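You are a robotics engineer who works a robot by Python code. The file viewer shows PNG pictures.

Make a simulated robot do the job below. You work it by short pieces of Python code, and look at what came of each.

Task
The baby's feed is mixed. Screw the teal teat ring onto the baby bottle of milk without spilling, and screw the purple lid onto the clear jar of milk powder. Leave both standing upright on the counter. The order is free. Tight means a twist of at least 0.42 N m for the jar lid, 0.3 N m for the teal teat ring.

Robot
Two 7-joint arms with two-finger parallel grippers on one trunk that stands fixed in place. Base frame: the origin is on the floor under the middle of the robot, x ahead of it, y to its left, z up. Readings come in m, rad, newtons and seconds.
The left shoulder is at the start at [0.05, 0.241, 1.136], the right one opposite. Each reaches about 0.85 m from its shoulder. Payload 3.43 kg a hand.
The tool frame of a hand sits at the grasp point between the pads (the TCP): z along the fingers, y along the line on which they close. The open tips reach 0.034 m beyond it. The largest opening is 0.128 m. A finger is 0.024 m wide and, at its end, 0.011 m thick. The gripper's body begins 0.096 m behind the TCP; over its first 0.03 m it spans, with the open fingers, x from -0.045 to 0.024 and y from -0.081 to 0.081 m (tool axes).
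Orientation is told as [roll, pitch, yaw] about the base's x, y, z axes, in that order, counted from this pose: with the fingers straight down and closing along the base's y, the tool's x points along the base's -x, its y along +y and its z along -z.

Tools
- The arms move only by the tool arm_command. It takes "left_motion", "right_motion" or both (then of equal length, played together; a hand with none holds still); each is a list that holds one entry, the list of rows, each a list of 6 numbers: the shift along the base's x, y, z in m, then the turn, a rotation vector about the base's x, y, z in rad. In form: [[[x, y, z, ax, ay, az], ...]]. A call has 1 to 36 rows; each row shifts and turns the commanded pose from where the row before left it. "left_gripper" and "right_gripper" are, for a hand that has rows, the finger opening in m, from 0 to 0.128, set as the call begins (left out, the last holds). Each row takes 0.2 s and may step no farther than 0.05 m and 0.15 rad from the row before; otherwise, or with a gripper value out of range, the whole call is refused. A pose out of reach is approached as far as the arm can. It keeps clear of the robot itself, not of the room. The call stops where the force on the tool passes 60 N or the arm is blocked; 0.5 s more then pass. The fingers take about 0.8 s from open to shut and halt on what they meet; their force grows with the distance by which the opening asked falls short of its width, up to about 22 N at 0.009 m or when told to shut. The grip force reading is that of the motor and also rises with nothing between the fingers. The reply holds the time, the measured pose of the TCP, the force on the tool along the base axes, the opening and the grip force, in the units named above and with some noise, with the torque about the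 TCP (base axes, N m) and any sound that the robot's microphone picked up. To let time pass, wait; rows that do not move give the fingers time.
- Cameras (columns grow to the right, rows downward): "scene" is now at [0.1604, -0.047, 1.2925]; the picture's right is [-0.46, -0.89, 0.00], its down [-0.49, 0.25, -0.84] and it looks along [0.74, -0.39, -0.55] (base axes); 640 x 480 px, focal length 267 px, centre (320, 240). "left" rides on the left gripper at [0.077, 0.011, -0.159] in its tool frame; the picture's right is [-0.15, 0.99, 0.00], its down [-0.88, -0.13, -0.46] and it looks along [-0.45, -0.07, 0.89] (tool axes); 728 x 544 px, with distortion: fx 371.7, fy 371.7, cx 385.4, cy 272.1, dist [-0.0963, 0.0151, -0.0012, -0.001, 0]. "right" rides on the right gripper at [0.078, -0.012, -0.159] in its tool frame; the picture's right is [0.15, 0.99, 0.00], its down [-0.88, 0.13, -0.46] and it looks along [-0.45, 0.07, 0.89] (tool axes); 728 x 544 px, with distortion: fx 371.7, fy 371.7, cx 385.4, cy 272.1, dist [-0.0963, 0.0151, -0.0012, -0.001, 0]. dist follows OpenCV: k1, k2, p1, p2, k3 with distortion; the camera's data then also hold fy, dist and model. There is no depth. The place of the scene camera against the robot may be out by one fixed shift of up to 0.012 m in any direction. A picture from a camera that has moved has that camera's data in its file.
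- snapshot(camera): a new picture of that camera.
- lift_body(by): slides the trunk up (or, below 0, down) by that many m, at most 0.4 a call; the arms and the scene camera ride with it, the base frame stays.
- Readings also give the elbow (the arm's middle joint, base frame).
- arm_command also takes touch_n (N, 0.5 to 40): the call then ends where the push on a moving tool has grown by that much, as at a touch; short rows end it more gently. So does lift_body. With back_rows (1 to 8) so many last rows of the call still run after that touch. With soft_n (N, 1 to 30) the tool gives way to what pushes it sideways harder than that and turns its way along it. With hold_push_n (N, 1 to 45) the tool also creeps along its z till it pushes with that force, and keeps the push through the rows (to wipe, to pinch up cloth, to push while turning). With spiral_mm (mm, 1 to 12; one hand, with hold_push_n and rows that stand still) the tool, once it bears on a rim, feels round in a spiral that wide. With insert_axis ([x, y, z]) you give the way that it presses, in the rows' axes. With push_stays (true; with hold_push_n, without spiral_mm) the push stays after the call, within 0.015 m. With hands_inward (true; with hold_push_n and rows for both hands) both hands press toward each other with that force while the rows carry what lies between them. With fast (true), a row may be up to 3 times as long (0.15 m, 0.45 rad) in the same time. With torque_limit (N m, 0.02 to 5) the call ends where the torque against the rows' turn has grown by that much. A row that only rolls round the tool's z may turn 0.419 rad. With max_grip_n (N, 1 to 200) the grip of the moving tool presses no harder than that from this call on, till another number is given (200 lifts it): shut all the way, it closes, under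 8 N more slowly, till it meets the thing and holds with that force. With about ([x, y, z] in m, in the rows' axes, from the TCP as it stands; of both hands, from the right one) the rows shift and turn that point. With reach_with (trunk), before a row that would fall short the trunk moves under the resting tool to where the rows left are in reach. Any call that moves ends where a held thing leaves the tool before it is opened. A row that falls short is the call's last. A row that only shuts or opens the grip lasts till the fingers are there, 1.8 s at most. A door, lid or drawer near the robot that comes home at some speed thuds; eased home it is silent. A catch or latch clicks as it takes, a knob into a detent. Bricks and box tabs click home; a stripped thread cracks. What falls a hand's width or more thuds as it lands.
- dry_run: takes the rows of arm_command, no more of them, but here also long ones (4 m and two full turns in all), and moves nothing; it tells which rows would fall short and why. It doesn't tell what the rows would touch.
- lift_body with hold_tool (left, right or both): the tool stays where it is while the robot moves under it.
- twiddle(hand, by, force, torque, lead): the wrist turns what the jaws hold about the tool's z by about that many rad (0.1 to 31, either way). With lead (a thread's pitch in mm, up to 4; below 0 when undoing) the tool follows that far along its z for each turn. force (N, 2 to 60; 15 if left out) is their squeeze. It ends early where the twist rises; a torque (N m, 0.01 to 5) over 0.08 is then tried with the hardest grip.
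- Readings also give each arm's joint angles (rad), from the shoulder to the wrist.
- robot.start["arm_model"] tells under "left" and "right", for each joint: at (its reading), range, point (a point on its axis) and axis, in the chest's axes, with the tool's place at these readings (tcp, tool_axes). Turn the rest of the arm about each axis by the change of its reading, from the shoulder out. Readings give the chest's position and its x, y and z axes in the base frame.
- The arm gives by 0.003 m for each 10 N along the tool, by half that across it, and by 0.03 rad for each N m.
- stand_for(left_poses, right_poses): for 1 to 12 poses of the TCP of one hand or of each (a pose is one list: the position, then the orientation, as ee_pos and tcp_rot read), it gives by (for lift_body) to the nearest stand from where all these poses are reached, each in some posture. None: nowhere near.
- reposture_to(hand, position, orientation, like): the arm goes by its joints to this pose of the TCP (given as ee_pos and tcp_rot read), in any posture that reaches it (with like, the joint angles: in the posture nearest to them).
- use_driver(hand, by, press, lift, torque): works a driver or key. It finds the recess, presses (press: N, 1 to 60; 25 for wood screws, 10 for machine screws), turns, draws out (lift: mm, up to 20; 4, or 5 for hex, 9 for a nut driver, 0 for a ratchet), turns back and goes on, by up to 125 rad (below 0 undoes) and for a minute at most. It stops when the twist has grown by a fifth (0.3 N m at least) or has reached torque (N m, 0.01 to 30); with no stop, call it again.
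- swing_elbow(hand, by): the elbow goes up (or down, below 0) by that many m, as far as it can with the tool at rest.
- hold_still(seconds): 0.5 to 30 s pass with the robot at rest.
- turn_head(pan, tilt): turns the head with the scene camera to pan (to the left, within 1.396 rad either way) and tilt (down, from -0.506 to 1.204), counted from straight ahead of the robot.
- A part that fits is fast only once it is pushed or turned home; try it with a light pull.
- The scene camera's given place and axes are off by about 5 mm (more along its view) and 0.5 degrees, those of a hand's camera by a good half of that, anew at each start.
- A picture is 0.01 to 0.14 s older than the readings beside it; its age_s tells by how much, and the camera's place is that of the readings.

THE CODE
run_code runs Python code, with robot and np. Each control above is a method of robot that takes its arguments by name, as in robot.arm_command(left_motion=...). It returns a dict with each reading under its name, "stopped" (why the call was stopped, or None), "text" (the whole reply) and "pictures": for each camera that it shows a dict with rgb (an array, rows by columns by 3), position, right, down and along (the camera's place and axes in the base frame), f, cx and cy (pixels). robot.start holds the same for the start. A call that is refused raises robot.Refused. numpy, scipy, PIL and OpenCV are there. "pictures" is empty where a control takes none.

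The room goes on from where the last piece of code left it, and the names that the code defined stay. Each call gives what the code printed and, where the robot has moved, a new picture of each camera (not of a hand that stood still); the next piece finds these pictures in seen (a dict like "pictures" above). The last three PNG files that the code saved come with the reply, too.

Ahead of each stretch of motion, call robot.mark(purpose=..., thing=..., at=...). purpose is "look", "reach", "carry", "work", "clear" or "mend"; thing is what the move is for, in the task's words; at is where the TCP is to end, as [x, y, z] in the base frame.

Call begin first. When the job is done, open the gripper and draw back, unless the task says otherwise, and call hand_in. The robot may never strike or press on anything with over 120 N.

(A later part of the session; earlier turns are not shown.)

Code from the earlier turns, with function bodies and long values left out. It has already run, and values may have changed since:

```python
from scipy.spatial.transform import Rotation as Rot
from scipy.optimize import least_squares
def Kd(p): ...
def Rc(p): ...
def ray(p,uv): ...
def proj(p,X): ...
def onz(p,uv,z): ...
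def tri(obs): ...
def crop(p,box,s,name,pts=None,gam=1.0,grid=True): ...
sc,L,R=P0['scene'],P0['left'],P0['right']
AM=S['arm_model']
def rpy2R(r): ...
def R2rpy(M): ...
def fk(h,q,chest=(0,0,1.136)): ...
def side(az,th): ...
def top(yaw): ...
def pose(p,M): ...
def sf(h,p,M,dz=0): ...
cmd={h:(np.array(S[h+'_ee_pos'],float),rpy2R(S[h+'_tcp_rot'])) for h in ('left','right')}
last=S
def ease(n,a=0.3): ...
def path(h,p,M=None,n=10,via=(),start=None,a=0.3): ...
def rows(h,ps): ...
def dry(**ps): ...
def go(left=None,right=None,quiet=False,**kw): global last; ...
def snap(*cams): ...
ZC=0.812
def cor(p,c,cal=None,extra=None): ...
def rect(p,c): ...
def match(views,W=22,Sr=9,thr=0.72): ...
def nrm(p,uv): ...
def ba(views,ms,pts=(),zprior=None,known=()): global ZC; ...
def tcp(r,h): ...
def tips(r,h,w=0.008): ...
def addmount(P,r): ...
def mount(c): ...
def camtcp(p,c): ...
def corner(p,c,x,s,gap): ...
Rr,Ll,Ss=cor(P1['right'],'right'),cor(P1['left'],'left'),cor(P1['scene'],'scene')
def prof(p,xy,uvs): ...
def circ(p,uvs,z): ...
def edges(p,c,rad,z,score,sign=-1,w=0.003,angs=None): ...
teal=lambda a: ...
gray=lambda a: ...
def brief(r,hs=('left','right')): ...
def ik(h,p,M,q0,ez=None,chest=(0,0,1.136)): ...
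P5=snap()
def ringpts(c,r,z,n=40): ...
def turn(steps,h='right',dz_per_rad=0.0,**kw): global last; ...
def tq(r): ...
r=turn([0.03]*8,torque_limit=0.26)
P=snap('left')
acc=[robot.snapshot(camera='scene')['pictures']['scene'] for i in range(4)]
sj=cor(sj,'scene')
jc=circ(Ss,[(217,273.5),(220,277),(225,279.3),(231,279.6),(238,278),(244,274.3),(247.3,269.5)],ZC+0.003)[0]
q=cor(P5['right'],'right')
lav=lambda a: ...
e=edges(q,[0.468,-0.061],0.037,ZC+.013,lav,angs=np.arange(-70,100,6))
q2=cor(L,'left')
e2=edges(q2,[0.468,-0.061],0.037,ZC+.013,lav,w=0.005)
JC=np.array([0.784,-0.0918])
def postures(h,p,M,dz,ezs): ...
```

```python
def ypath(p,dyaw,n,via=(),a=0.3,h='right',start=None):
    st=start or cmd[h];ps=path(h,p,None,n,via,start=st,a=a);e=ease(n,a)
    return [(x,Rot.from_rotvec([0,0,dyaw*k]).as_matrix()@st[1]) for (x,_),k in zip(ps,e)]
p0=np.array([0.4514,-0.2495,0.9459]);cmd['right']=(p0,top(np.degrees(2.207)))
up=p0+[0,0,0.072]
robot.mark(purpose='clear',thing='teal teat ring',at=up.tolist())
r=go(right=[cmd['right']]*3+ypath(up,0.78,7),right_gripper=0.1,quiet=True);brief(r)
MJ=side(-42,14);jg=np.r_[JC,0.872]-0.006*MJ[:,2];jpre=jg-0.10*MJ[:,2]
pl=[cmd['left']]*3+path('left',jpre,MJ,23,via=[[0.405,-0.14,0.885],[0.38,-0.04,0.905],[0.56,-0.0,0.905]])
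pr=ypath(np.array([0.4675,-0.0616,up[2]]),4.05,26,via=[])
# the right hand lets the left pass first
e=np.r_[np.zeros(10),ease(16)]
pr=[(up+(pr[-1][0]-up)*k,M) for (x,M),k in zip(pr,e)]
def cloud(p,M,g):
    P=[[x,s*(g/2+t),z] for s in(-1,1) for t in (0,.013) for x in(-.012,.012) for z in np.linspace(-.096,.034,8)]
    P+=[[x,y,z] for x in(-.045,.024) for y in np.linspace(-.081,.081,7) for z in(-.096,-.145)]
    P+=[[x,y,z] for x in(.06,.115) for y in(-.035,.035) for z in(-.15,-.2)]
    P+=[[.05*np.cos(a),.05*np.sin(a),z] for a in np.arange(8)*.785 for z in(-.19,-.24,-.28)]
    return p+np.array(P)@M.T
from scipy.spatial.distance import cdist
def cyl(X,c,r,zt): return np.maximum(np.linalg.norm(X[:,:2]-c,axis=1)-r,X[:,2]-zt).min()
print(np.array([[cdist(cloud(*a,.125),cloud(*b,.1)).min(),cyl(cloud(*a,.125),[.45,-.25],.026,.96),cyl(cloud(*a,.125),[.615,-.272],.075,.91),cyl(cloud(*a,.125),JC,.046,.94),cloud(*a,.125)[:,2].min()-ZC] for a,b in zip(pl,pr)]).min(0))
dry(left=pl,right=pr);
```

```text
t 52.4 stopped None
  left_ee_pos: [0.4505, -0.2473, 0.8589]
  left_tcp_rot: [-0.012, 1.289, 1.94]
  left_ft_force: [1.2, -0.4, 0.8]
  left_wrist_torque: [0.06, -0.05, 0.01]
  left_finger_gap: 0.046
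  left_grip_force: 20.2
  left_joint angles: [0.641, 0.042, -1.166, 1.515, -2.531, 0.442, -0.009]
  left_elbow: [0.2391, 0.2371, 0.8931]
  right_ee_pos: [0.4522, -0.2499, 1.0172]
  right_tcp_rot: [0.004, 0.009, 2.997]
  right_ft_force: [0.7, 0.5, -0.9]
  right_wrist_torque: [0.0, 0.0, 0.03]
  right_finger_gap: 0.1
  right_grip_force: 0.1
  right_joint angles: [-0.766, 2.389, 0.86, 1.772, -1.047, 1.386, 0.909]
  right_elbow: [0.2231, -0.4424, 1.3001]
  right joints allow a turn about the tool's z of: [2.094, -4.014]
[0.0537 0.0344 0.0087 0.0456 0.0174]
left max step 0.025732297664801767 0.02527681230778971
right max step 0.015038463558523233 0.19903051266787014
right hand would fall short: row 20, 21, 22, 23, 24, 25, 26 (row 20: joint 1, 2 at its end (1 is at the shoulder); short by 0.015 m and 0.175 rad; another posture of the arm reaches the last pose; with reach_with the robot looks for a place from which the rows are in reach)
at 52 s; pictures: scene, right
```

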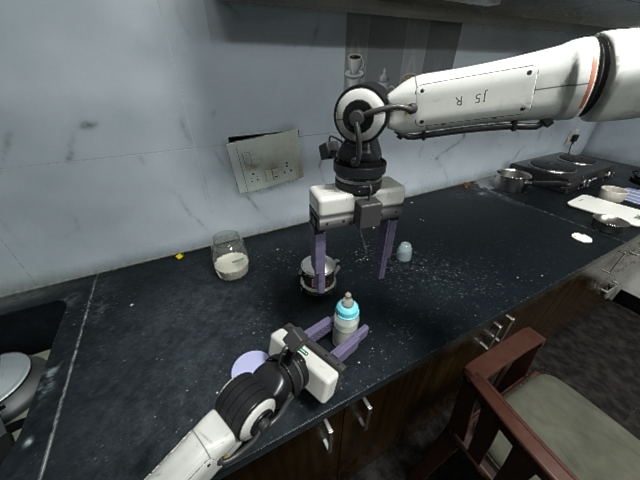

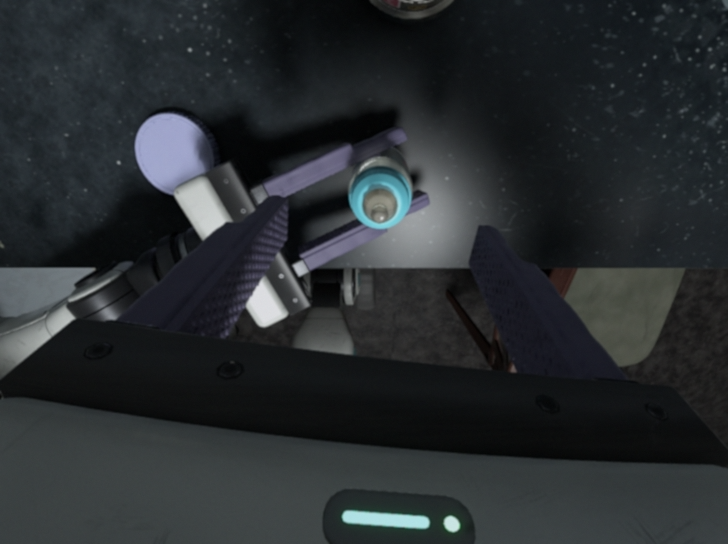

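```python
print('pot',tri([(Ss,(317.6,258.3)),(Rr,(653,250.5))]))
qn=np.array(last['right_joint angles'])
def sim(qa,qb,ch=(0,0,1.137)):
    for t in np.linspace(0,1,11):
        p,M,pts=fk('right',qa+(qb-qa)*t,ch);C=cloud(p,M,.1)
        print('  ',round(t,1),p.round(3),'tilt',round(np.degrees(np.arccos(min(1,-M[2,2])))),'elb',pts[3].round(2),'bottle',round(cyl(C,[.45,-.25],.026,.96),3),'low',C[:,2].min().round(3))
for ez in (1.12,1.2,1.26):
    qb,e,c=ik('right',np.array([0.4675,-0.0616,1.04]),top(40),np.array([1.75,0.4,-1.7,1.6,-1.5,1.6,-2.5]),ez);print(qb,e,c)
    sim(qn,qb)
```

```text
pot (array([ 0.6167, -0.2718,  0.9141]), [0.00020222430288833782, 0.0002022243028881474])
[ 1.4824  0.2222 -0.9817  1.4904 -1.7233  2.1279 -2.6412] [ 0.3559 -0.2931  1.12  ] 3.0613897848061697e-15
   0.0 [ 0.452 -0.251  1.018] tilt 1 elb [ 0.22 -0.44  1.3 ] bottle 0.024 low 0.983
   0.1 [ 0.449 -0.36   1.05 ] tilt 5 elb [ 0.16 -0.49  1.29] bottle 0.054 low 1.014
   0.2 [ 0.423 -0.44   1.05 ] tilt 7 elb [ 0.11 -0.52  1.25] bottle 0.1 low 1.013
   0.3 [ 0.397 -0.48   1.022] tilt 11 elb [ 0.07 -0.55  1.19] bottle 0.147 low 0.98
   0.4 [ 0.389 -0.479  0.979] tilt 18 elb [ 0.07 -0.55  1.13] bottle 0.159 low 0.934
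   0.5 [ 0.401 -0.439  0.941] tilt 25 elb [ 0.1  -0.54  1.07] bottle 0.14 low 0.896
   0.6 [ 0.427 -0.372  0.922] tilt 30 elb [ 0.15 -0.51  1.02] bottle 0.074 low 0.885
   0.7 [ 0.454 -0.289  0.928] tilt 31 elb [ 0.21 -0.47  1.01] bottle 0.014 low 0.882
   0.8 [ 0.472 -0.204  0.955] tilt 26 elb [ 0.28 -0.42  1.02] bottle -0.023 low 0.901
   0.9 [ 0.476 -0.126  0.995] tilt 16 elb [ 0.33 -0.36  1.06] bottle 0.039 low 0.945
   1.0 [ 0.467 -0.062  1.041] tilt 0 elb [ 0.36 -0.29  1.12] bottle 0.115 low 1.007
[ 1.7755  0.3347 -1.4054  1.4905 -1.3914  1.815  -2.6457] [ 0.3424 -0.3243  1.2   ] 3.8964754932307965e-13
   0.0 [ 0.452 -0.251  1.018] tilt 1 elb [ 0.22 -0.44  1.3 ] bottle 0.024 low 0.983
   0.1 [ 0.449 -0.358  1.05 ] tilt 5 elb [ 0.16 -0.49  1.29] bottle 0.056 low 1.014
   0.2 [ 0.425 -0.433  1.052] tilt 10 elb [ 0.1  -0.52  1.26] bottle 0.091 low 1.011
   0.3 [ 0.405 -0.466  1.025] tilt 16 elb [ 0.07 -0.54  1.2 ] bottle 0.128 low 0.979
   0.4 [ 0.404 -0.455  0.986] tilt 25 elb [ 0.07 -0.55  1.14] bottle 0.128 low 0.938
   0.5 [ 0.422 -0.406  0.956] tilt 32 elb [ 0.1  -0.54  1.09] bottle 0.098 low 0.912
   0.6 [ 0.447 -0.331  0.947] tilt 37 elb [ 0.15 -0.52  1.05] bottle 0.044 low 0.91
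   0.7 [ 0.467 -0.245  0.959] tilt 37 elb [ 0.22 -0.49  1.05] bottle -0.004 low 0.908
   0.8 [ 0.474 -0.164  0.984] tilt 31 elb [ 0.28 -0.44  1.08] bottle 0.004 low 0.926
   0.9 [ 0.471 -0.101  1.012] tilt 18 elb [ 0.33 -0.38  1.13] bottle 0.058 low 0.96
   1.0 [ 0.467 -0.062  1.041] tilt 0 elb [ 0.34 -0.32  1.2 ] bottle 0.115 low 1.007
[ 2.0088  0.3355 -1.7298  1.4906 -1.1595  1.5975 -2.7123] [ 0.3224 -0.3245  1.26  ] 9.745393759992324e-13
   0.0 [ 0.452 -0.251  1.018] tilt 1 elb [ 0.22 -0.44  1.3 ] bottle 0.024 low 0.983
   0.1 [ 0.449 -0.358  1.05 ] tilt 6 elb [ 0.15 -0.49  1.29] bottle 0.057 low 1.013
   0.2 [ 0.426 -0.429  1.05 ] tilt 12 elb [ 0.1  -0.52  1.26] bottle 0.086 low 1.007
   0.3 [ 0.41  -0.455  1.023] tilt 21 elb [ 0.07 -0.54  1.2 ] bottle 0.115 low 0.974
   0.4 [ 0.415 -0.434  0.987] tilt 31 elb [ 0.07 -0.55  1.14] bottle 0.104 low 0.937
   0.5 [ 0.437 -0.373  0.964] tilt 39 elb [ 0.11 -0.54  1.09] bottle 0.062 low 0.921
   0.6 [ 0.46  -0.288  0.963] tilt 44 elb [ 0.17 -0.52  1.06] bottle 0.014 low 0.925
   0.7 [ 0.472 -0.199  0.979] tilt 43 elb [ 0.23 -0.48  1.07] bottle -0.002 low 0.926
   0.8 [ 0.47  -0.124  1.001] tilt 34 elb [ 0.29 -0.44  1.12] bottle 0.036 low 0.94
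   0.9 [ 0.464 -0.076  1.02 ] tilt 20 elb [ 0.32 -0.38  1.18] bottle 0.078 low 0.966
   1.0 [ 0.468 -0.062  1.041] tilt 0 elb [ 0.32 -0.32  1.26] bottle 0.115 low 1.007
at 52 s; pictures: none, as the robot has not moved
```

```python
for A,ezA,zb,ez in (([0.40,-0.35,1.09],1.31,1.09,1.26),([0.37,-0.39,1.09],1.29,1.09,1.26),([0.37,-0.39,1.09],1.29,1.06,1.25)):
    qa,e,c=ik('right',np.array(A),top(-60),qn*[1,1,1,1,1,1,0]+[0,0,0,0,0,0,-1.4],ezA);print(qa,e,c)
    qb,e,c=ik('right',np.array([0.4675,-0.0616,zb]),top(40),np.array([1.75,0.4,-1.7,1.6,-1.5,1.6,-2.5]),ez);print(qb,e,c)
    sim(qa,qb)
print('cabinet',[ (lambda o,v:o+v*(0.93-o[0])/v[0])(*ray(Ss,u)) for u in [(500,27),(330,2)]])
```

```text
[-0.3534  2.2003  0.5953  1.79   -0.965   1.5861 -1.5729] [ 0.1319 -0.4851  1.31  ] 1.3492669041572778e-08
[ 1.9952  0.3137 -1.5668  1.3992 -1.1909  1.7678 -2.7153] [ 0.3244 -0.3177  1.26  ] 4.3804720045341993e-11
   0.0 [ 0.4   -0.35   1.091] tilt 0 elb [ 0.13 -0.49  1.31] bottle 0.097 low 1.057
   0.1 [ 0.387 -0.409  1.092] tilt 9 elb [ 0.08 -0.52  1.27] bottle 0.105 low 1.049
   0.2 [ 0.379 -0.439  1.071] tilt 18 elb [ 0.06 -0.54  1.22] bottle 0.118 low 1.021
   0.3 [ 0.384 -0.436  1.041] tilt 28 elb [ 0.06 -0.55  1.16] bottle 0.109 low 0.985
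   0.4 [ 0.404 -0.402  1.015] tilt 36 elb [ 0.09 -0.55  1.11] bottle 0.068 low 0.954
   0.5 [ 0.431 -0.345  1.004] tilt 42 elb [ 0.14 -0.53  1.08] bottle 0.042 low 0.939
   0.6 [ 0.454 -0.273  1.009] tilt 43 elb [ 0.2  -0.51  1.07] bottle 0.012 low 0.942
   0.7 [ 0.467 -0.2    1.026] tilt 40 elb [ 0.26 -0.47  1.09] bottle 0.002 low 0.959
   0.8 [ 0.469 -0.136  1.047] tilt 31 elb [ 0.3  -0.42  1.13] bottle 0.043 low 0.985
   0.9 [ 0.467 -0.088  1.068] tilt 17 elb [ 0.33 -0.37  1.19] bottle 0.087 low 1.017
   1.0 [ 0.467 -0.062  1.091] tilt 0 elb [ 0.32 -0.32  1.26] bottle 0.115 low 1.057
[-0.1745  2.0827  0.4566  1.8427 -1.0163  1.6559 -1.6344] [ 0.0954 -0.5071  1.29  ] 2.3707888536891244e-10
[ 1.9952  0.3137 -1.5668  1.3992 -1.1909  1.7678 -2.7153] [ 0.3244 -0.3177  1.26  ] 4.3804720045341993e-11
   0.0 [ 0.37  -0.39   1.091] tilt 0 elb [ 0.1  -0.51  1.29] bottle 0.097 low 1.057
   0.1 [ 0.363 -0.425  1.079] tilt 10 elb [ 0.06 -0.53  1.24] bottle 0.108 low 1.036
   0.2 [ 0.365 -0.434  1.054] tilt 20 elb [ 0.06 -0.55  1.19] bottle 0.112 low 1.004
   0.3 [ 0.379 -0.417  1.028] tilt 29 elb [ 0.07 -0.55  1.14] bottle 0.087 low 0.971
   0.4 [ 0.404 -0.377  1.01 ] tilt 36 elb [ 0.11 -0.54  1.1 ] bottle 0.051 low 0.949
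   0.5 [ 0.43  -0.319  1.006] tilt 41 elb [ 0.16 -0.53  1.08] bottle 0.044 low 0.941
   0.6 [ 0.451 -0.253  1.015] tilt 41 elb [ 0.21 -0.5   1.08] bottle -0.004 low 0.948
   0.7 [ 0.463 -0.187  1.032] tilt 37 elb [ 0.27 -0.46  1.1 ] bottle 0.01 low 0.966
   0.8 [ 0.466 -0.13   1.051] tilt 28 elb [ 0.3  -0.42  1.14] bottle 0.048 low 0.991
   0.9 [ 0.465 -0.087  1.07 ] tilt 16 elb [ 0.33 -0.37  1.2 ] bottle 0.087 low 1.02
   1.0 [ 0.467 -0.062  1.091] tilt 0 elb [ 0.32 -0.32  1.26] bottle 0.115 low 1.057
[-0.1745  2.0827  0.4566  1.8427 -1.0163  1.6559 -1.6344] [ 0.0954 -0.5071  1.29  ] 2.3707888536891244e-10
[ 1.964   0.3328 -1.6092  1.4576 -1.2104  1.7012 -2.6983] [ 0.327  -0.3234  1.25  ] 2.459376097607602e-12
   0.0 [ 0.37  -0.39   1.091] tilt 0 elb [ 0.1  -0.51  1.29] bottle 0.097 low 1.057
   0.1 [ 0.363 -0.424  1.076] tilt 9 elb [ 0.07 -0.53  1.24] bottle 0.108 low 1.034
   0.2 [ 0.365 -0.432  1.049] tilt 19 elb [ 0.06 -0.55  1.19] bottle 0.11 low 0.999
   0.3 [ 0.379 -0.414  1.021] tilt 28 elb [ 0.07 -0.55  1.14] bottle 0.084 low 0.965
   0.4 [ 0.403 -0.373  1.002] tilt 35 elb [ 0.11 -0.54  1.1 ] bottle 0.044 low 0.941
   0.5 [ 0.428 -0.314  0.995] tilt 40 elb [ 0.15 -0.53  1.07] bottle 0.032 low 0.93
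   0.6 [ 0.449 -0.248  1.001] tilt 40 elb [ 0.21 -0.5   1.07] bottle -0.009 low 0.934
   0.7 [ 0.459 -0.181  1.014] tilt 36 elb [ 0.26 -0.46  1.09] bottle 0.005 low 0.949
   0.8 [ 0.462 -0.125  1.029] tilt 28 elb [ 0.3  -0.42  1.14] bottle 0.044 low 0.969
   0.9 [ 0.463 -0.084  1.044] tilt 16 elb [ 0.33 -0.37  1.19] bottle 0.086 low 0.994
   1.0 [ 0.468 -0.062  1.061] tilt 0 elb [ 0.33 -0.32  1.25] bottle 0.115 low 1.027
cabinet [array([ 0.93  , -1.1484,  1.4127]), array([ 0.93  , -0.4667,  1.4308])]
at 52 s; pictures: none, as the robot has not moved
```

```python
def ev(qa,qb,ch=(0,0,1.137)):
    F=[fk('right',qa+(qb-qa)*t,ch) for t in np.linspace(0,1,15)];X=np.array([f[0] for f in F])
    d=X[-1]-X[0];t=np.clip((X-X[0])@d/(d@d+1e-9),0,1);dev=np.linalg.norm(X-X[0]-t[:,None]*d,axis=1).max()
    return dev,min(X[0,2],X[-1,2])-X[:,2].min(),min(cyl(cloud(f[0],f[1],.1),[.45,-.25],.026,.96) for f in F),np.linalg.norm(np.diff(X,axis=0),axis=1).sum()
rng=np.array(AM['right']['range']);QA=[];QB=[]
for A,ez in (([0.43,-0.28,1.06],1.31),([0.43,-0.28,1.11],1.32),([0.36,-0.30,1.05],1.31),([0.36,-0.30,1.11],1.32),([0.33,-0.37,1.04],1.27),([0.33,-0.37,1.10],1.28)):
    qa,e,c=ik('right',np.array(A),top(-60),qn*[1,1,1,1,1,1,0]+[0,0,0,0,0,0,-1.4],ez);QA.append((A,qa))
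for B in ([0.4675,-0.0616],[0.42,-0.12],[0.38,-0.2],[0.33,-0.3]):
  for z in (1.08,1.13,1.18):
    for ez in (1.24,1.3,1.35):
        qb,e,c=ik('right',np.r_[B,z],top(10),np.array([2.1,0.5,-1.7,1.6,-1.1,1.6,-2.3]),ez)
        if c<1e-4 and (qb>rng[:,0]+.05).all() and (qb<rng[:,1]-.05).all(): QB.append((B+[z,ez],qb))
out=[(A,B,np.round(ev(qa,qb),3)) for A,qa in QA for B,qb in QB]
out=[o for o in out if o[2][0]<0.19 and o[2][1]<0.045 and o[2][2]>0.04]
for o in sorted(out,key=lambda o:o[2][3])[:40]: print(o)
```

```text
([0.33, -0.37, 1.04], [0.33, -0.3, 1.08, 1.24], array([0.037, 0.015, 0.063, 0.167]))
([0.33, -0.37, 1.1], [0.33, -0.3, 1.08, 1.24], array([0.047, 0.03 , 0.076, 0.187]))
([0.33, -0.37, 1.04], [0.33, -0.3, 1.13, 1.3], array([0.064, 0.008, 0.062, 0.222]))
([0.33, -0.37, 1.04], [0.33, -0.3, 1.08, 1.3], array([0.066, 0.023, 0.051, 0.228]))
([0.33, -0.37, 1.04], [0.33, -0.3, 1.18, 1.3], array([0.05 , 0.   , 0.074, 0.228]))
([0.33, -0.37, 1.1], [0.33, -0.3, 1.18, 1.3], array([0.048, 0.017, 0.106, 0.228]))
([0.33, -0.37, 1.1], [0.33, -0.3, 1.13, 1.3], array([0.054, 0.034, 0.09 , 0.229]))
([0.33, -0.37, 1.04], [0.38, -0.2, 1.08, 1.24], array([0.035, 0.022, 0.045, 0.23 ]))
([0.36, -0.3, 1.05], [0.33, -0.3, 1.08, 1.24], array([0.084, 0.012, 0.057, 0.231]))
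([0.33, -0.37, 1.1], [0.33, -0.3, 1.08, 1.3], array([0.052, 0.033, 0.075, 0.243]))
([0.33, -0.37, 1.04], [0.38, -0.2, 1.08, 1.3], array([0.038, 0.022, 0.045, 0.249]))
([0.33, -0.37, 1.04], [0.38, -0.2, 1.13, 1.3], array([0.042, 0.009, 0.056, 0.252]))
([0.36, -0.3, 1.11], [0.33, -0.3, 1.08, 1.24], array([0.097, 0.024, 0.083, 0.258]))
([0.33, -0.37, 1.1], [0.38, -0.2, 1.08, 1.24], array([0.05 , 0.035, 0.052, 0.258]))
([0.33, -0.37, 1.1], [0.38, -0.2, 1.13, 1.3], array([0.044, 0.035, 0.067, 0.267]))
([0.33, -0.37, 1.1], [0.38, -0.2, 1.08, 1.3], array([0.045, 0.031, 0.049, 0.27 ]))
([0.33, -0.37, 1.04], [0.38, -0.2, 1.18, 1.3], array([0.041, 0.   , 0.068, 0.272]))
([0.36, -0.3, 1.05], [0.33, -0.3, 1.13, 1.3], array([0.078, 0.   , 0.057, 0.275]))
([0.36, -0.3, 1.05], [0.38, -0.2, 1.08, 1.24], array([0.072, 0.018, 0.048, 0.277]))
([0.36, -0.3, 1.05], [0.33, -0.3, 1.18, 1.3], array([0.085, 0.   , 0.057, 0.28 ]))
([0.33, -0.37, 1.1], [0.38, -0.2, 1.18, 1.3], array([0.043, 0.021, 0.083, 0.281]))
([0.36, -0.3, 1.05], [0.33, -0.3, 1.08, 1.3], array([0.073, 0.017, 0.057, 0.283]))
([0.33, -0.37, 1.04], [0.38, -0.2, 1.13, 1.35], array([0.057, 0.012, 0.055, 0.286]))
([0.36, -0.3, 1.05], [0.38, -0.2, 1.08, 1.3], array([0.065, 0.015, 0.048, 0.288]))
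([0.36, -0.3, 1.11], [0.33, -0.3, 1.18, 1.3], array([0.101, 0.011, 0.109, 0.29 ]))
([0.36, -0.3, 1.11], [0.33, -0.3, 1.13, 1.3], array([0.093, 0.031, 0.09 , 0.291]))
([0.36, -0.3, 1.05], [0.38, -0.2, 1.13, 1.3], array([0.07 , 0.   , 0.057, 0.293]))
([0.33, -0.37, 1.04], [0.38, -0.2, 1.18, 1.35], array([0.059, 0.003, 0.062, 0.293]))
([0.33, -0.37, 1.1], [0.38, -0.2, 1.13, 1.35], array([0.046, 0.035, 0.063, 0.296]))
([0.33, -0.37, 1.04], [0.38, -0.2, 1.08, 1.35], array([0.058, 0.023, 0.046, 0.297]))
([0.33, -0.37, 1.1], [0.38, -0.2, 1.18, 1.35], array([0.052, 0.024, 0.077, 0.297]))
([0.36, -0.3, 1.11], [0.33, -0.3, 1.08, 1.3], array([0.085, 0.025, 0.084, 0.307]))
([0.36, -0.3, 1.11], [0.38, -0.2, 1.08, 1.24], array([0.091, 0.027, 0.055, 0.313]))
([0.36, -0.3, 1.05], [0.38, -0.2, 1.18, 1.3], array([0.078, 0.   , 0.057, 0.315]))
([0.33, -0.37, 1.1], [0.38, -0.2, 1.08, 1.35], array([0.049, 0.028, 0.056, 0.315]))
([0.36, -0.3, 1.11], [0.38, -0.2, 1.13, 1.3], array([0.086, 0.031, 0.071, 0.317]))
([0.36, -0.3, 1.05], [0.38, -0.2, 1.13, 1.35], array([0.062, 0.   , 0.057, 0.318]))
([0.36, -0.3, 1.11], [0.38, -0.2, 1.08, 1.3], array([0.082, 0.021, 0.051, 0.318]))
([0.36, -0.3, 1.05], [0.38, -0.2, 1.08, 1.35], array([0.058, 0.013, 0.057, 0.327]))
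([0.36, -0.3, 1.05], [0.38, -0.2, 1.18, 1.35], array([0.07 , 0.   , 0.057, 0.328]))
at 52 s; pictures: none, as the robot has not moved
```

```python
Aa=np.array([0.335,-0.345,1.095])
pr=ypath(Aa,2.9,26)
d=dry(left=pl,right=pr)
if 'every row' in d['text']:
    robot.mark(purpose='reach',thing='clear jar of milk powder',at=jg.tolist())
    r=go(left=pl,right=pr,left_gripper=0.124,quiet=True);brief(r)
    P12=snap();addmount(P12,r)
    qa=np.array(r['right_joint angles'])
    for B in ([0.38,-0.18,1.09],[0.40,-0.14,1.09]):
      for ez in (1.25,1.29):
        qb,e,c=ik('right',np.array(B),top(20),np.array([2.1,0.5,-1.7,1.6,-1.1,1.6,-2.3]),ez);print(B,qb,e,np.round(ev(qa,qb),3))
```

```text
left max step 0.025732297664801767 0.02527681230778971
right max step 0.008312870999228797 0.1425156757374873
every row is in reach
t 58.0 stopped None
  left_ee_pos: [0.709, -0.0195, 0.897]
  left_tcp_rot: [0.0, 1.33, 2.404]
  left_ft_force: [-0.2, 0.0, -0.1]
  left_wrist_torque: [0.03, -0.02, 0.0]
  left_finger_gap: 0.1237
  left_grip_force: 0.1
  left_joint angles: [0.949, 0.302, -1.079, 1.154, -2.086, 0.23, -0.136]
  left_elbow: [0.3018, 0.3172, 0.9672]
  right_ee_pos: [0.3371, -0.3458, 1.0949]
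  right_tcp_rot: [0.008, 0.006, -0.393]
  right_ft_force: [0.1, -0.1, 0.3]
  right_wrist_torque: [0.0, -0.01, -0.02]
  right_finger_gap: 0.1
  right_grip_force: 0.1
  right_joint angles: [-0.644, 1.881, 1.185, 2.004, -1.096, 1.904, -1.976]
  right_elbow: [0.1216, -0.531, 1.2204]
  left joints allow a turn about the tool's z of: [3.84, -3.491]
  right joints allow a turn about the tool's z of: [5.061, -1.047]
[0.38, -0.18, 1.09] [ 2.0736  0.7736 -1.5466  1.9078 -1.0982  1.7964 -2.2973] [ 0.2564 -0.4434  1.25  ] [0.049 0.044 0.047 0.294]
[0.38, -0.18, 1.09] [ 2.2917  0.7561 -1.8156  1.9078 -1.0001  1.655  -2.3795] [ 0.2327 -0.4397  1.29  ] [0.043 0.039 0.047 0.296]
[0.4, -0.14, 1.09] [ 2.0158  0.6305 -1.5048  1.799  -1.137   1.7988 -2.2596] [ 0.2862 -0.4077  1.25  ] [0.057 0.051 0.037 0.346]
[0.4, -0.14, 1.09] [ 2.2086  0.6219 -1.7476  1.799  -1.0256  1.6564 -2.3362] [ 0.2639 -0.4057  1.29  ] [0.05  0.045 0.035 0.342]
at 58 s; pictures: scene, right, left
```

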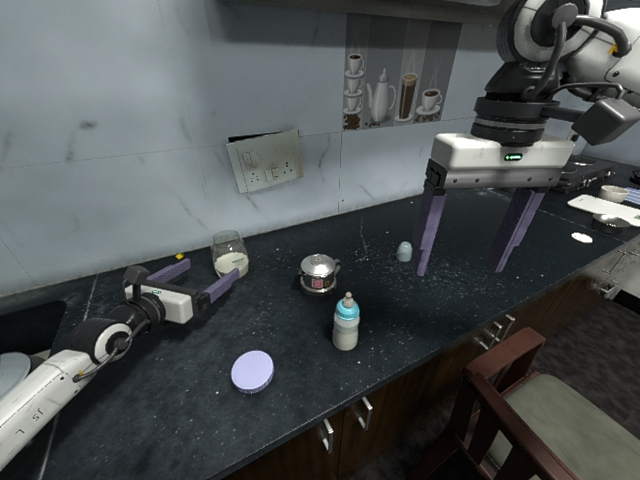

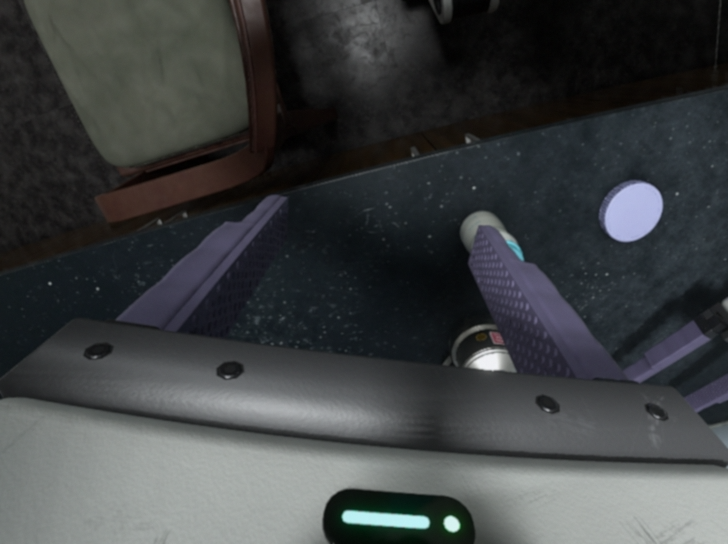

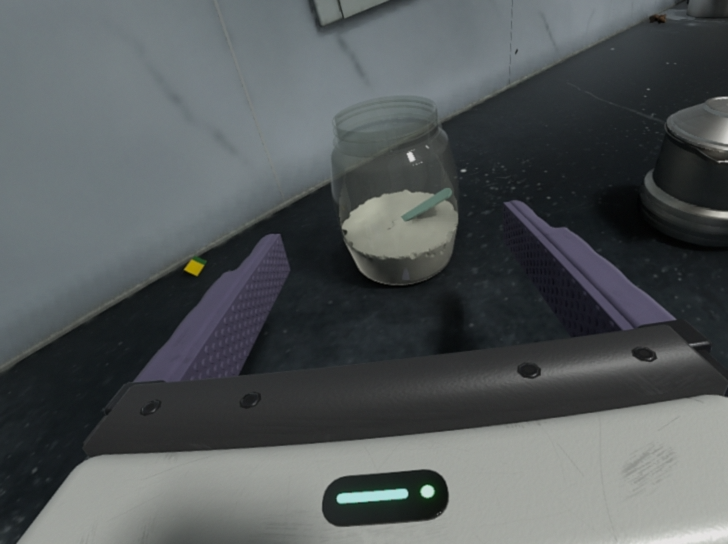

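```python
B=np.array([0.365,-0.19,1.095])
qb,e,c=ik('right',B,top(20),np.array([2.1,0.5,-1.7,1.6,-1.1,1.6,-2.3]),1.28);print(qb,np.round(ev(qa,qb),3))
robot.mark(purpose='reach',thing='purple lid',at=[0.4675,-0.0616,0.858])
try:
    r=robot.reposture_to(hand='right',position=B.tolist(),orientation=[0,0,float(np.radians(20))],like=qb.tolist());last=r;brief(r,['right']);cmd['right']=(B,top(20))
except robot.Refused as ex: print('refused',ex)
ql=cor(P12['left'],'left')
crop(ql,(315,85,475,300),5,'a.png',gam=.7,pts=proj(ql,np.vstack([ringpts(JC,.0335,ZC+.116),ringpts(JC,.0455,ZC+.033),ringpts(JC,.0405,ZC+.003)])));
```

```text
[ 2.27    0.8104 -1.7467  1.9566 -1.0024  1.7056 -2.3482] [0.042 0.039 0.052 0.276]
t 63.8 stopped None
  right_ee_pos: [0.3652, -0.1899, 1.0946]
  right_tcp_rot: [-0.001, 0.0, 0.348]
  right_ft_force: [0.2, 1.0, 0.3]
  right_wrist_torque: [-0.02, 0.02, 0.02]
  right_finger_gap: 0.1
  right_grip_force: 0.1
  right_joint angles: [2.204, 0.817, -1.672, 1.958, -1.03, 1.742, -2.323]
  right_elbow: [0.236, -0.4539, 1.2667]
at 64 s; pictures: scene, right, a.png
```

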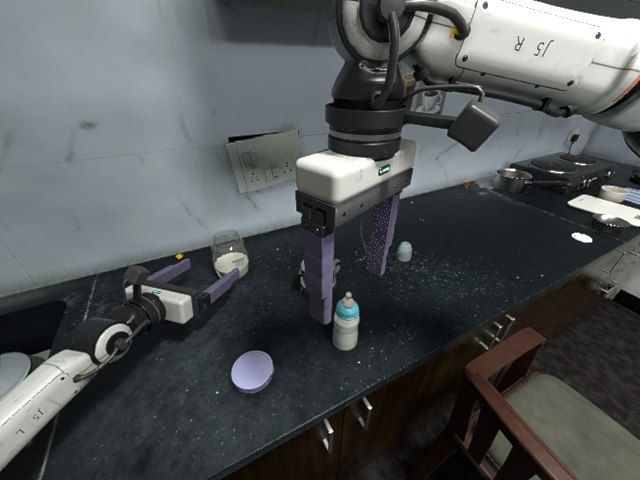

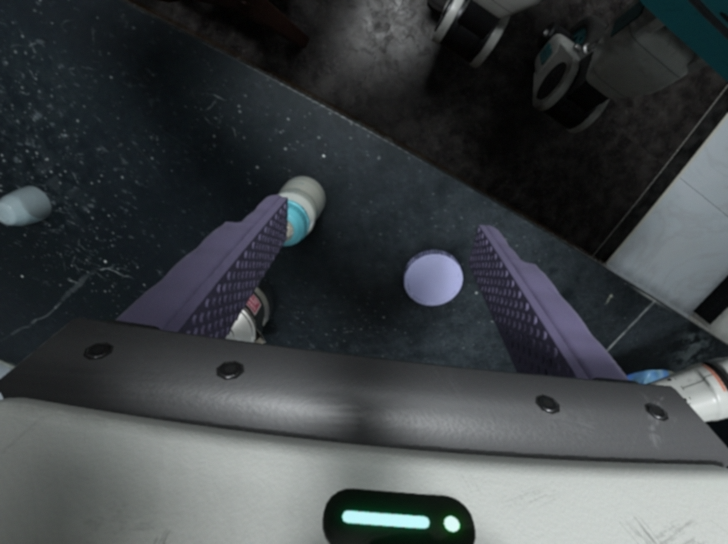

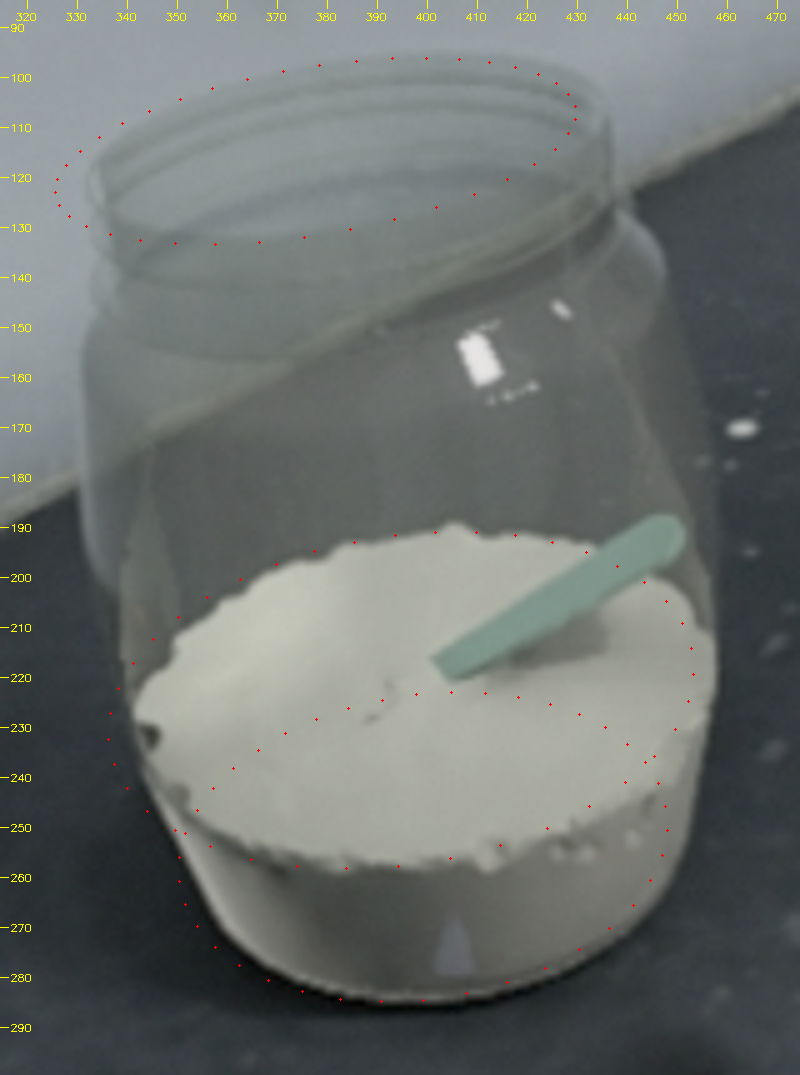

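```python
print(circ(ql,[(359,272),(368,279.5),(380,284),(395,286),(410,284),(425,278.5),(438,271),(447,262)],ZC+.003))
print(circ(ql,[(341.5,228),(350,248),(370,256.5),(395,257.5),(425,251),(448,238),(457.5,218),(452,204),(430,194),(400,190.7),(375,196),(352,210)],ZC+.033))
JC=np.array([0.7815,-0.0943])
print(prof(ql,JC,[(331.7,120),(435,106),(333.5,132),(437,120),(333,144),(441,124),(330.7,160),(448,140),(331,190),(455,167),(338,205),(458,185),(341,228),(458,218),(351,257),(452.5,250)]))
r=robot.lift_body(by=-0.10,hold_tool='left');last=r;print(r['text'])
```

```text
(array([ 0.7808, -0.0917,  0.0392]), 0.00022958383744886568)
(array([ 0.7816, -0.0942,  0.0456]), 0.00036690426392987224)
[[ 32.7 117.7]
 [-33.3 116.2]
 [ 33.3 110. ]
 [-34.  107.2]
 [ 35.4 102.5]
 [-36.4 104.5]
 [ 39.4  92.4]
 [-40.4  93.7]
 [ 44.3  71.4]
 [-44.3  74.4]
 [ 42.1  58.4]
 [-46.1  60.7]
 [ 44.3  39. ]
 [-45.5  32.8]
 [ 42.5   9.8]
 [-40.6   1.5]]
clock: 66.0
left_ee_pos: [0.7089, -0.02, 0.8976]
left_tcp_rot: [0.0, 1.328, 2.402]
left_ft_force: [0.1, 0.0, -0.9]
left_wrist_torque: [0.03, -0.01, 0.02]
left_finger_gap: 0.1237
left_grip_force: 0.0
left_joint angles: [1.033, 0.319, -0.944, 1.314, -2.227, 0.483, 0.035]
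left_elbow: [0.314, 0.3236, 0.8925]
right_ee_pos: [0.3653, -0.1901, 0.9944]
right_tcp_rot: [-0.001, 0.0, 0.348]
right_ft_force: [-0.5, -0.2, -0.5]
right_wrist_torque: [0.01, -0.01, -0.01]
right_finger_gap: 0.1
right_grip_force: 0.0
right_joint angles: [2.203, 0.817, -1.669, 1.958, -1.03, 1.744, -2.321]
right_elbow: [0.2378, -0.454, 1.1693]
trunk travel left (down, up): [-0.209, 0.192]
chest position: [-0.0007, 0.001, 1.038]
chest axes: [[1.0, 0.0, 0.0], [0.0, 1.0, 0.0], [0.0, 0.0, 1.0]]
head pan, tilt: [-0.48, 0.581]
at 66 s; pictures: scene, right
```

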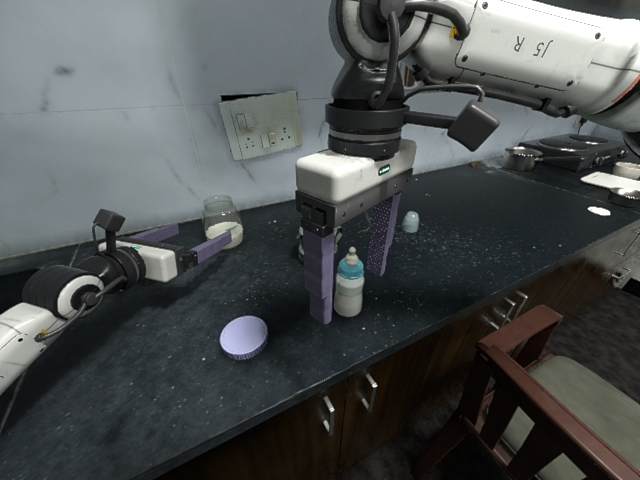

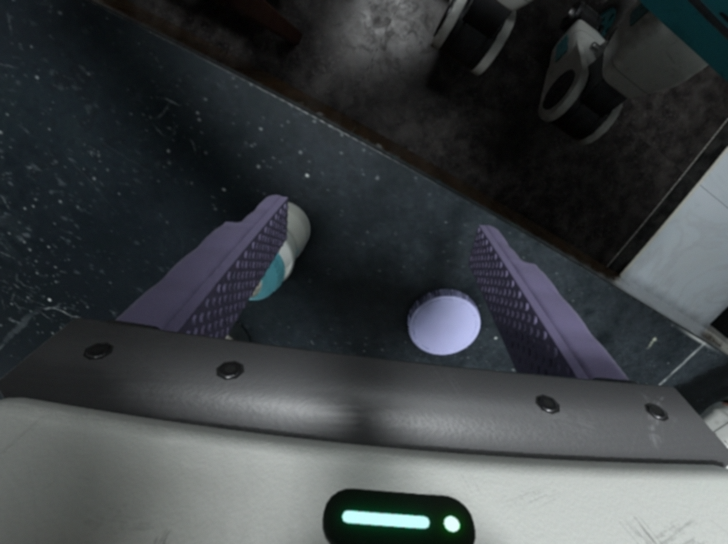

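```python
P13=snap();q=cor(P13['right'],'right')
e=edges(q,[0.4675,-0.0616],0.0375,ZC+.016,lav,w=0.004);lc=circ(q,e,ZC+.016);print(lc)
cmd['right']=(np.array([0.365,-0.19,0.995]),top(20))
lg=np.r_[(lc[0][:2]+[0.4675,-0.0616])/2,0.8575]
jg=np.r_[JC,0.872]-0.004*MJ[:,2]
pl=path('left',jg,MJ,14,via=[jg-0.07*MJ[:,2]])
pr=path('right',lg,top(45),14,via=[[0.44,-0.07,0.99],[lg[0],lg[1],0.93]],a=0.4)
print(min(cyl(cloud(*b,.1),[.45,-.25],.026,.96) for b in pr),min(cdist(cloud(*a,.125),cloud(*b,.1)).min() for a,b in zip(pl,pr)))
d=dry(left=pl,right=pr)
if 'every row' in d['text']:
    robot.mark(purpose='reach',thing='purple lid and clear jar of milk powder',at=lg.tolist())
    r=go(left=pl,right=pr,quiet=True);brief(r)
    P14=snap();addmount(P14,r)
    for c in ('left','right'): print(c,camtcp(P14[c],c)[0],R2rpy(camtcp(P14[c],c)[1]))
    q=cor(P14['right'],'right');e=edges(q,lg,0.0375,ZC+.016,lav);print(circ(q,e,ZC+.016))
    crop(q,(280,150,490,330),5,'a.png',pts=e)
```

```text
(array([ 0.4676, -0.0617,  0.0372]), 0.00030126022590893156)
0.01998937113639371 0.0755096949592263
left max step 0.00928530597839203 1.3718389575687243e-16
right max step 0.02475947747198881 0.04383260001127424
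every row is in reach
t 69.1 stopped None
  left_ee_pos: [0.7778, -0.0894, 0.873]
  left_tcp_rot: [0.0, 1.328, 2.402]
  left_ft_force: [0.1, -0.4, 0.1]
  left_wrist_torque: [0.02, 0.0, 0.01]
  left_finger_gap: 0.1237
  left_grip_force: 0.0
  left_joint angles: [1.206, -0.075, -0.934, 0.572, -1.632, 0.335, -0.71]
  left_elbow: [0.3401, 0.2026, 0.9415]
  right_ee_pos: [0.4683, -0.063, 0.8578]
  right_tcp_rot: [-0.002, 0.0, 0.783]
  right_ft_force: [-0.4, 0.0, 0.2]
  right_wrist_torque: [0.03, 0.0, -0.02]
  right_finger_gap: 0.1
  right_grip_force: 0.1
  right_joint angles: [1.857, 0.36, -1.77, 1.58, -1.304, 1.477, -2.744]
  right_elbow: [0.3351, -0.3305, 1.1159]
  left joints allow a turn about the tool's z of: [2.269, -3.665]
  right joints allow a turn about the tool's z of: [6.109, -0.175]
left [ 0.7785 -0.0888  0.8716] [-0.0043  1.3268  2.3999]
right [ 0.4667 -0.0621  0.8579] [-0.      0.001   0.7829]
(array([ 0.4684, -0.0614,  0.037 ]), 9.887331185208514e-05)
at 69 s; pictures: scene, right, left, a.png
```

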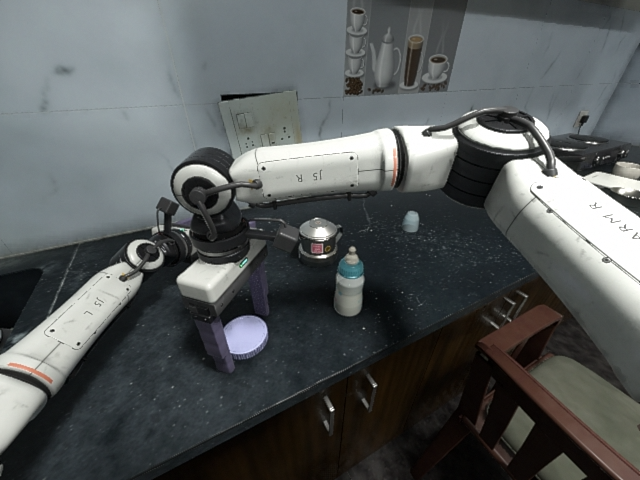

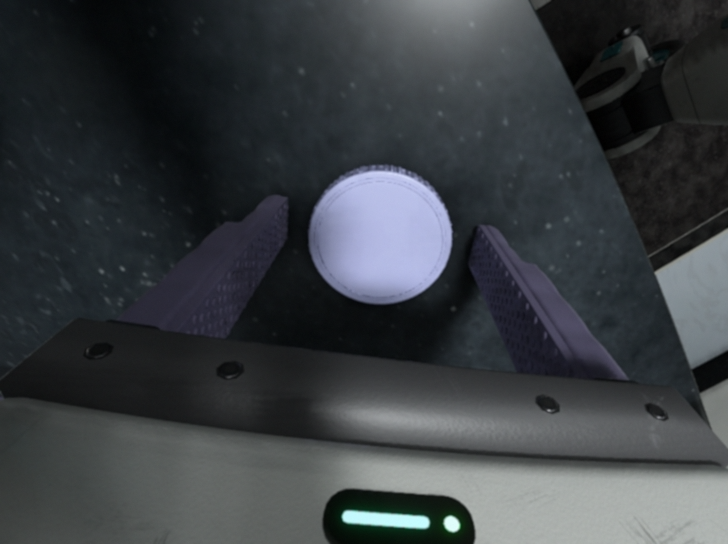

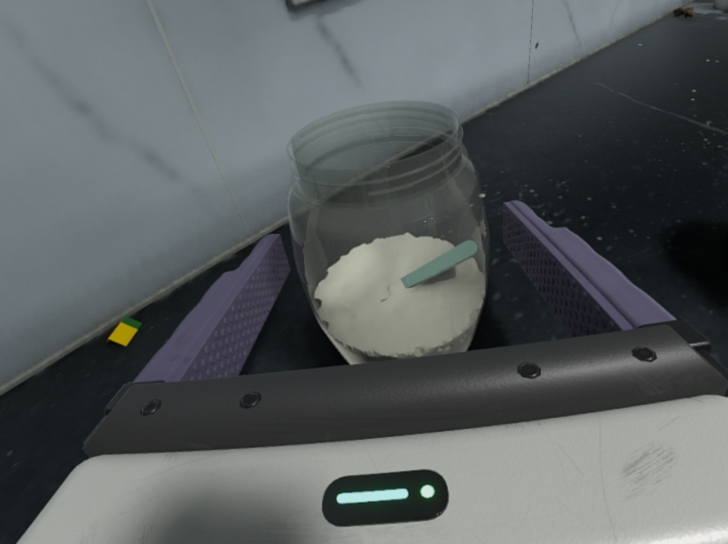

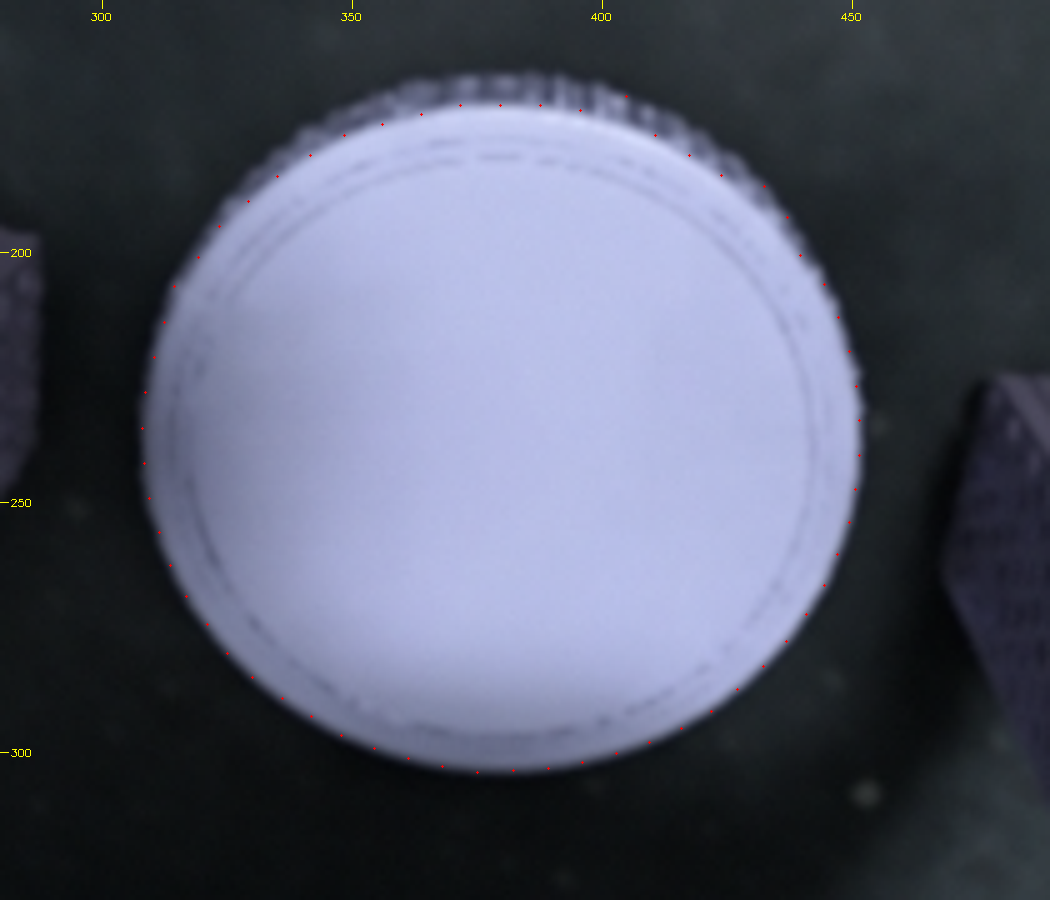

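```python
lg2=lg+[0.0011,0.0011,0]
r=go(left=[cmd['left']]*7,right=[(lg2,top(45))]*7,left_gripper=0.0,right_gripper=0.0,max_grip_n=30,quiet=True);brief(r)
P15=snap();r15=r
for c in ('left','right'): print(c,camtcp(P15[c],c)[0],R2rpy(camtcp(P15[c],c)[1]))
q=cor(P15['right'],'right');e=edges(q,lg,0.0375,ZC+.016,lav,angs=np.r_[np.arange(-15,105,6),np.arange(165,285,6)]);print(circ(q,e,ZC+.016))
ql=cor(P15['left'],'left')
crop(ql,(275,85,505,375),4,'a.png',gam=.7,pts=proj(ql,np.vstack([ringpts(JC,.033,ZC+.117),ringpts(JC,.0455,ZC+.033)])));
```

```text
t 70.6 stopped None
  left_ee_pos: [0.7781, -0.0891, 0.8734]
  left_tcp_rot: [-0.011, 1.331, 2.395]
  left_ft_force: [0.0, -0.1, 0.2]
  left_mean force: [-0.08, -0.2, -0.1]
  left_wrist_torque: [0.03, -0.03, -0.01]
  left_finger_gap: 0.0902
  left_grip_force: 21.9
  left_joint angles: [1.208, -0.075, -0.932, 0.572, -1.63, 0.335, -0.712]
  left_elbow: [0.3401, 0.2026, 0.9415]
  right_ee_pos: [0.4684, -0.0619, 0.8579]
  right_tcp_rot: [-0.002, 0.0, 0.783]
  right_ft_force: [0.0, -1.0, 0.3]
  right_mean force: [-0.01, -0.19, 0.03]
  right_wrist_torque: [0.0, 0.0, -0.01]
  right_finger_gap: 0.0733
  right_grip_force: 21.6
  right_joint angles: [1.857, 0.354, -1.768, 1.574, -1.304, 1.478, -2.745]
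  right_elbow: [0.3387, -0.3293, 1.1172]
  left joints allow a turn about the tool's z of: [2.269, -3.665]
  right joints allow a turn about the tool's z of: [6.109, -0.175]
left [ 0.7788 -0.0885  0.872 ] [-0.0127  1.3274  2.3919]
right [ 0.4669 -0.0606  0.8568] [-0.0019  0.0009  0.7841]
(array([ 0.4669, -0.0611,  0.0369]), 0.00014043812028226993)
at 71 s; pictures: scene, right, left, a.png
```

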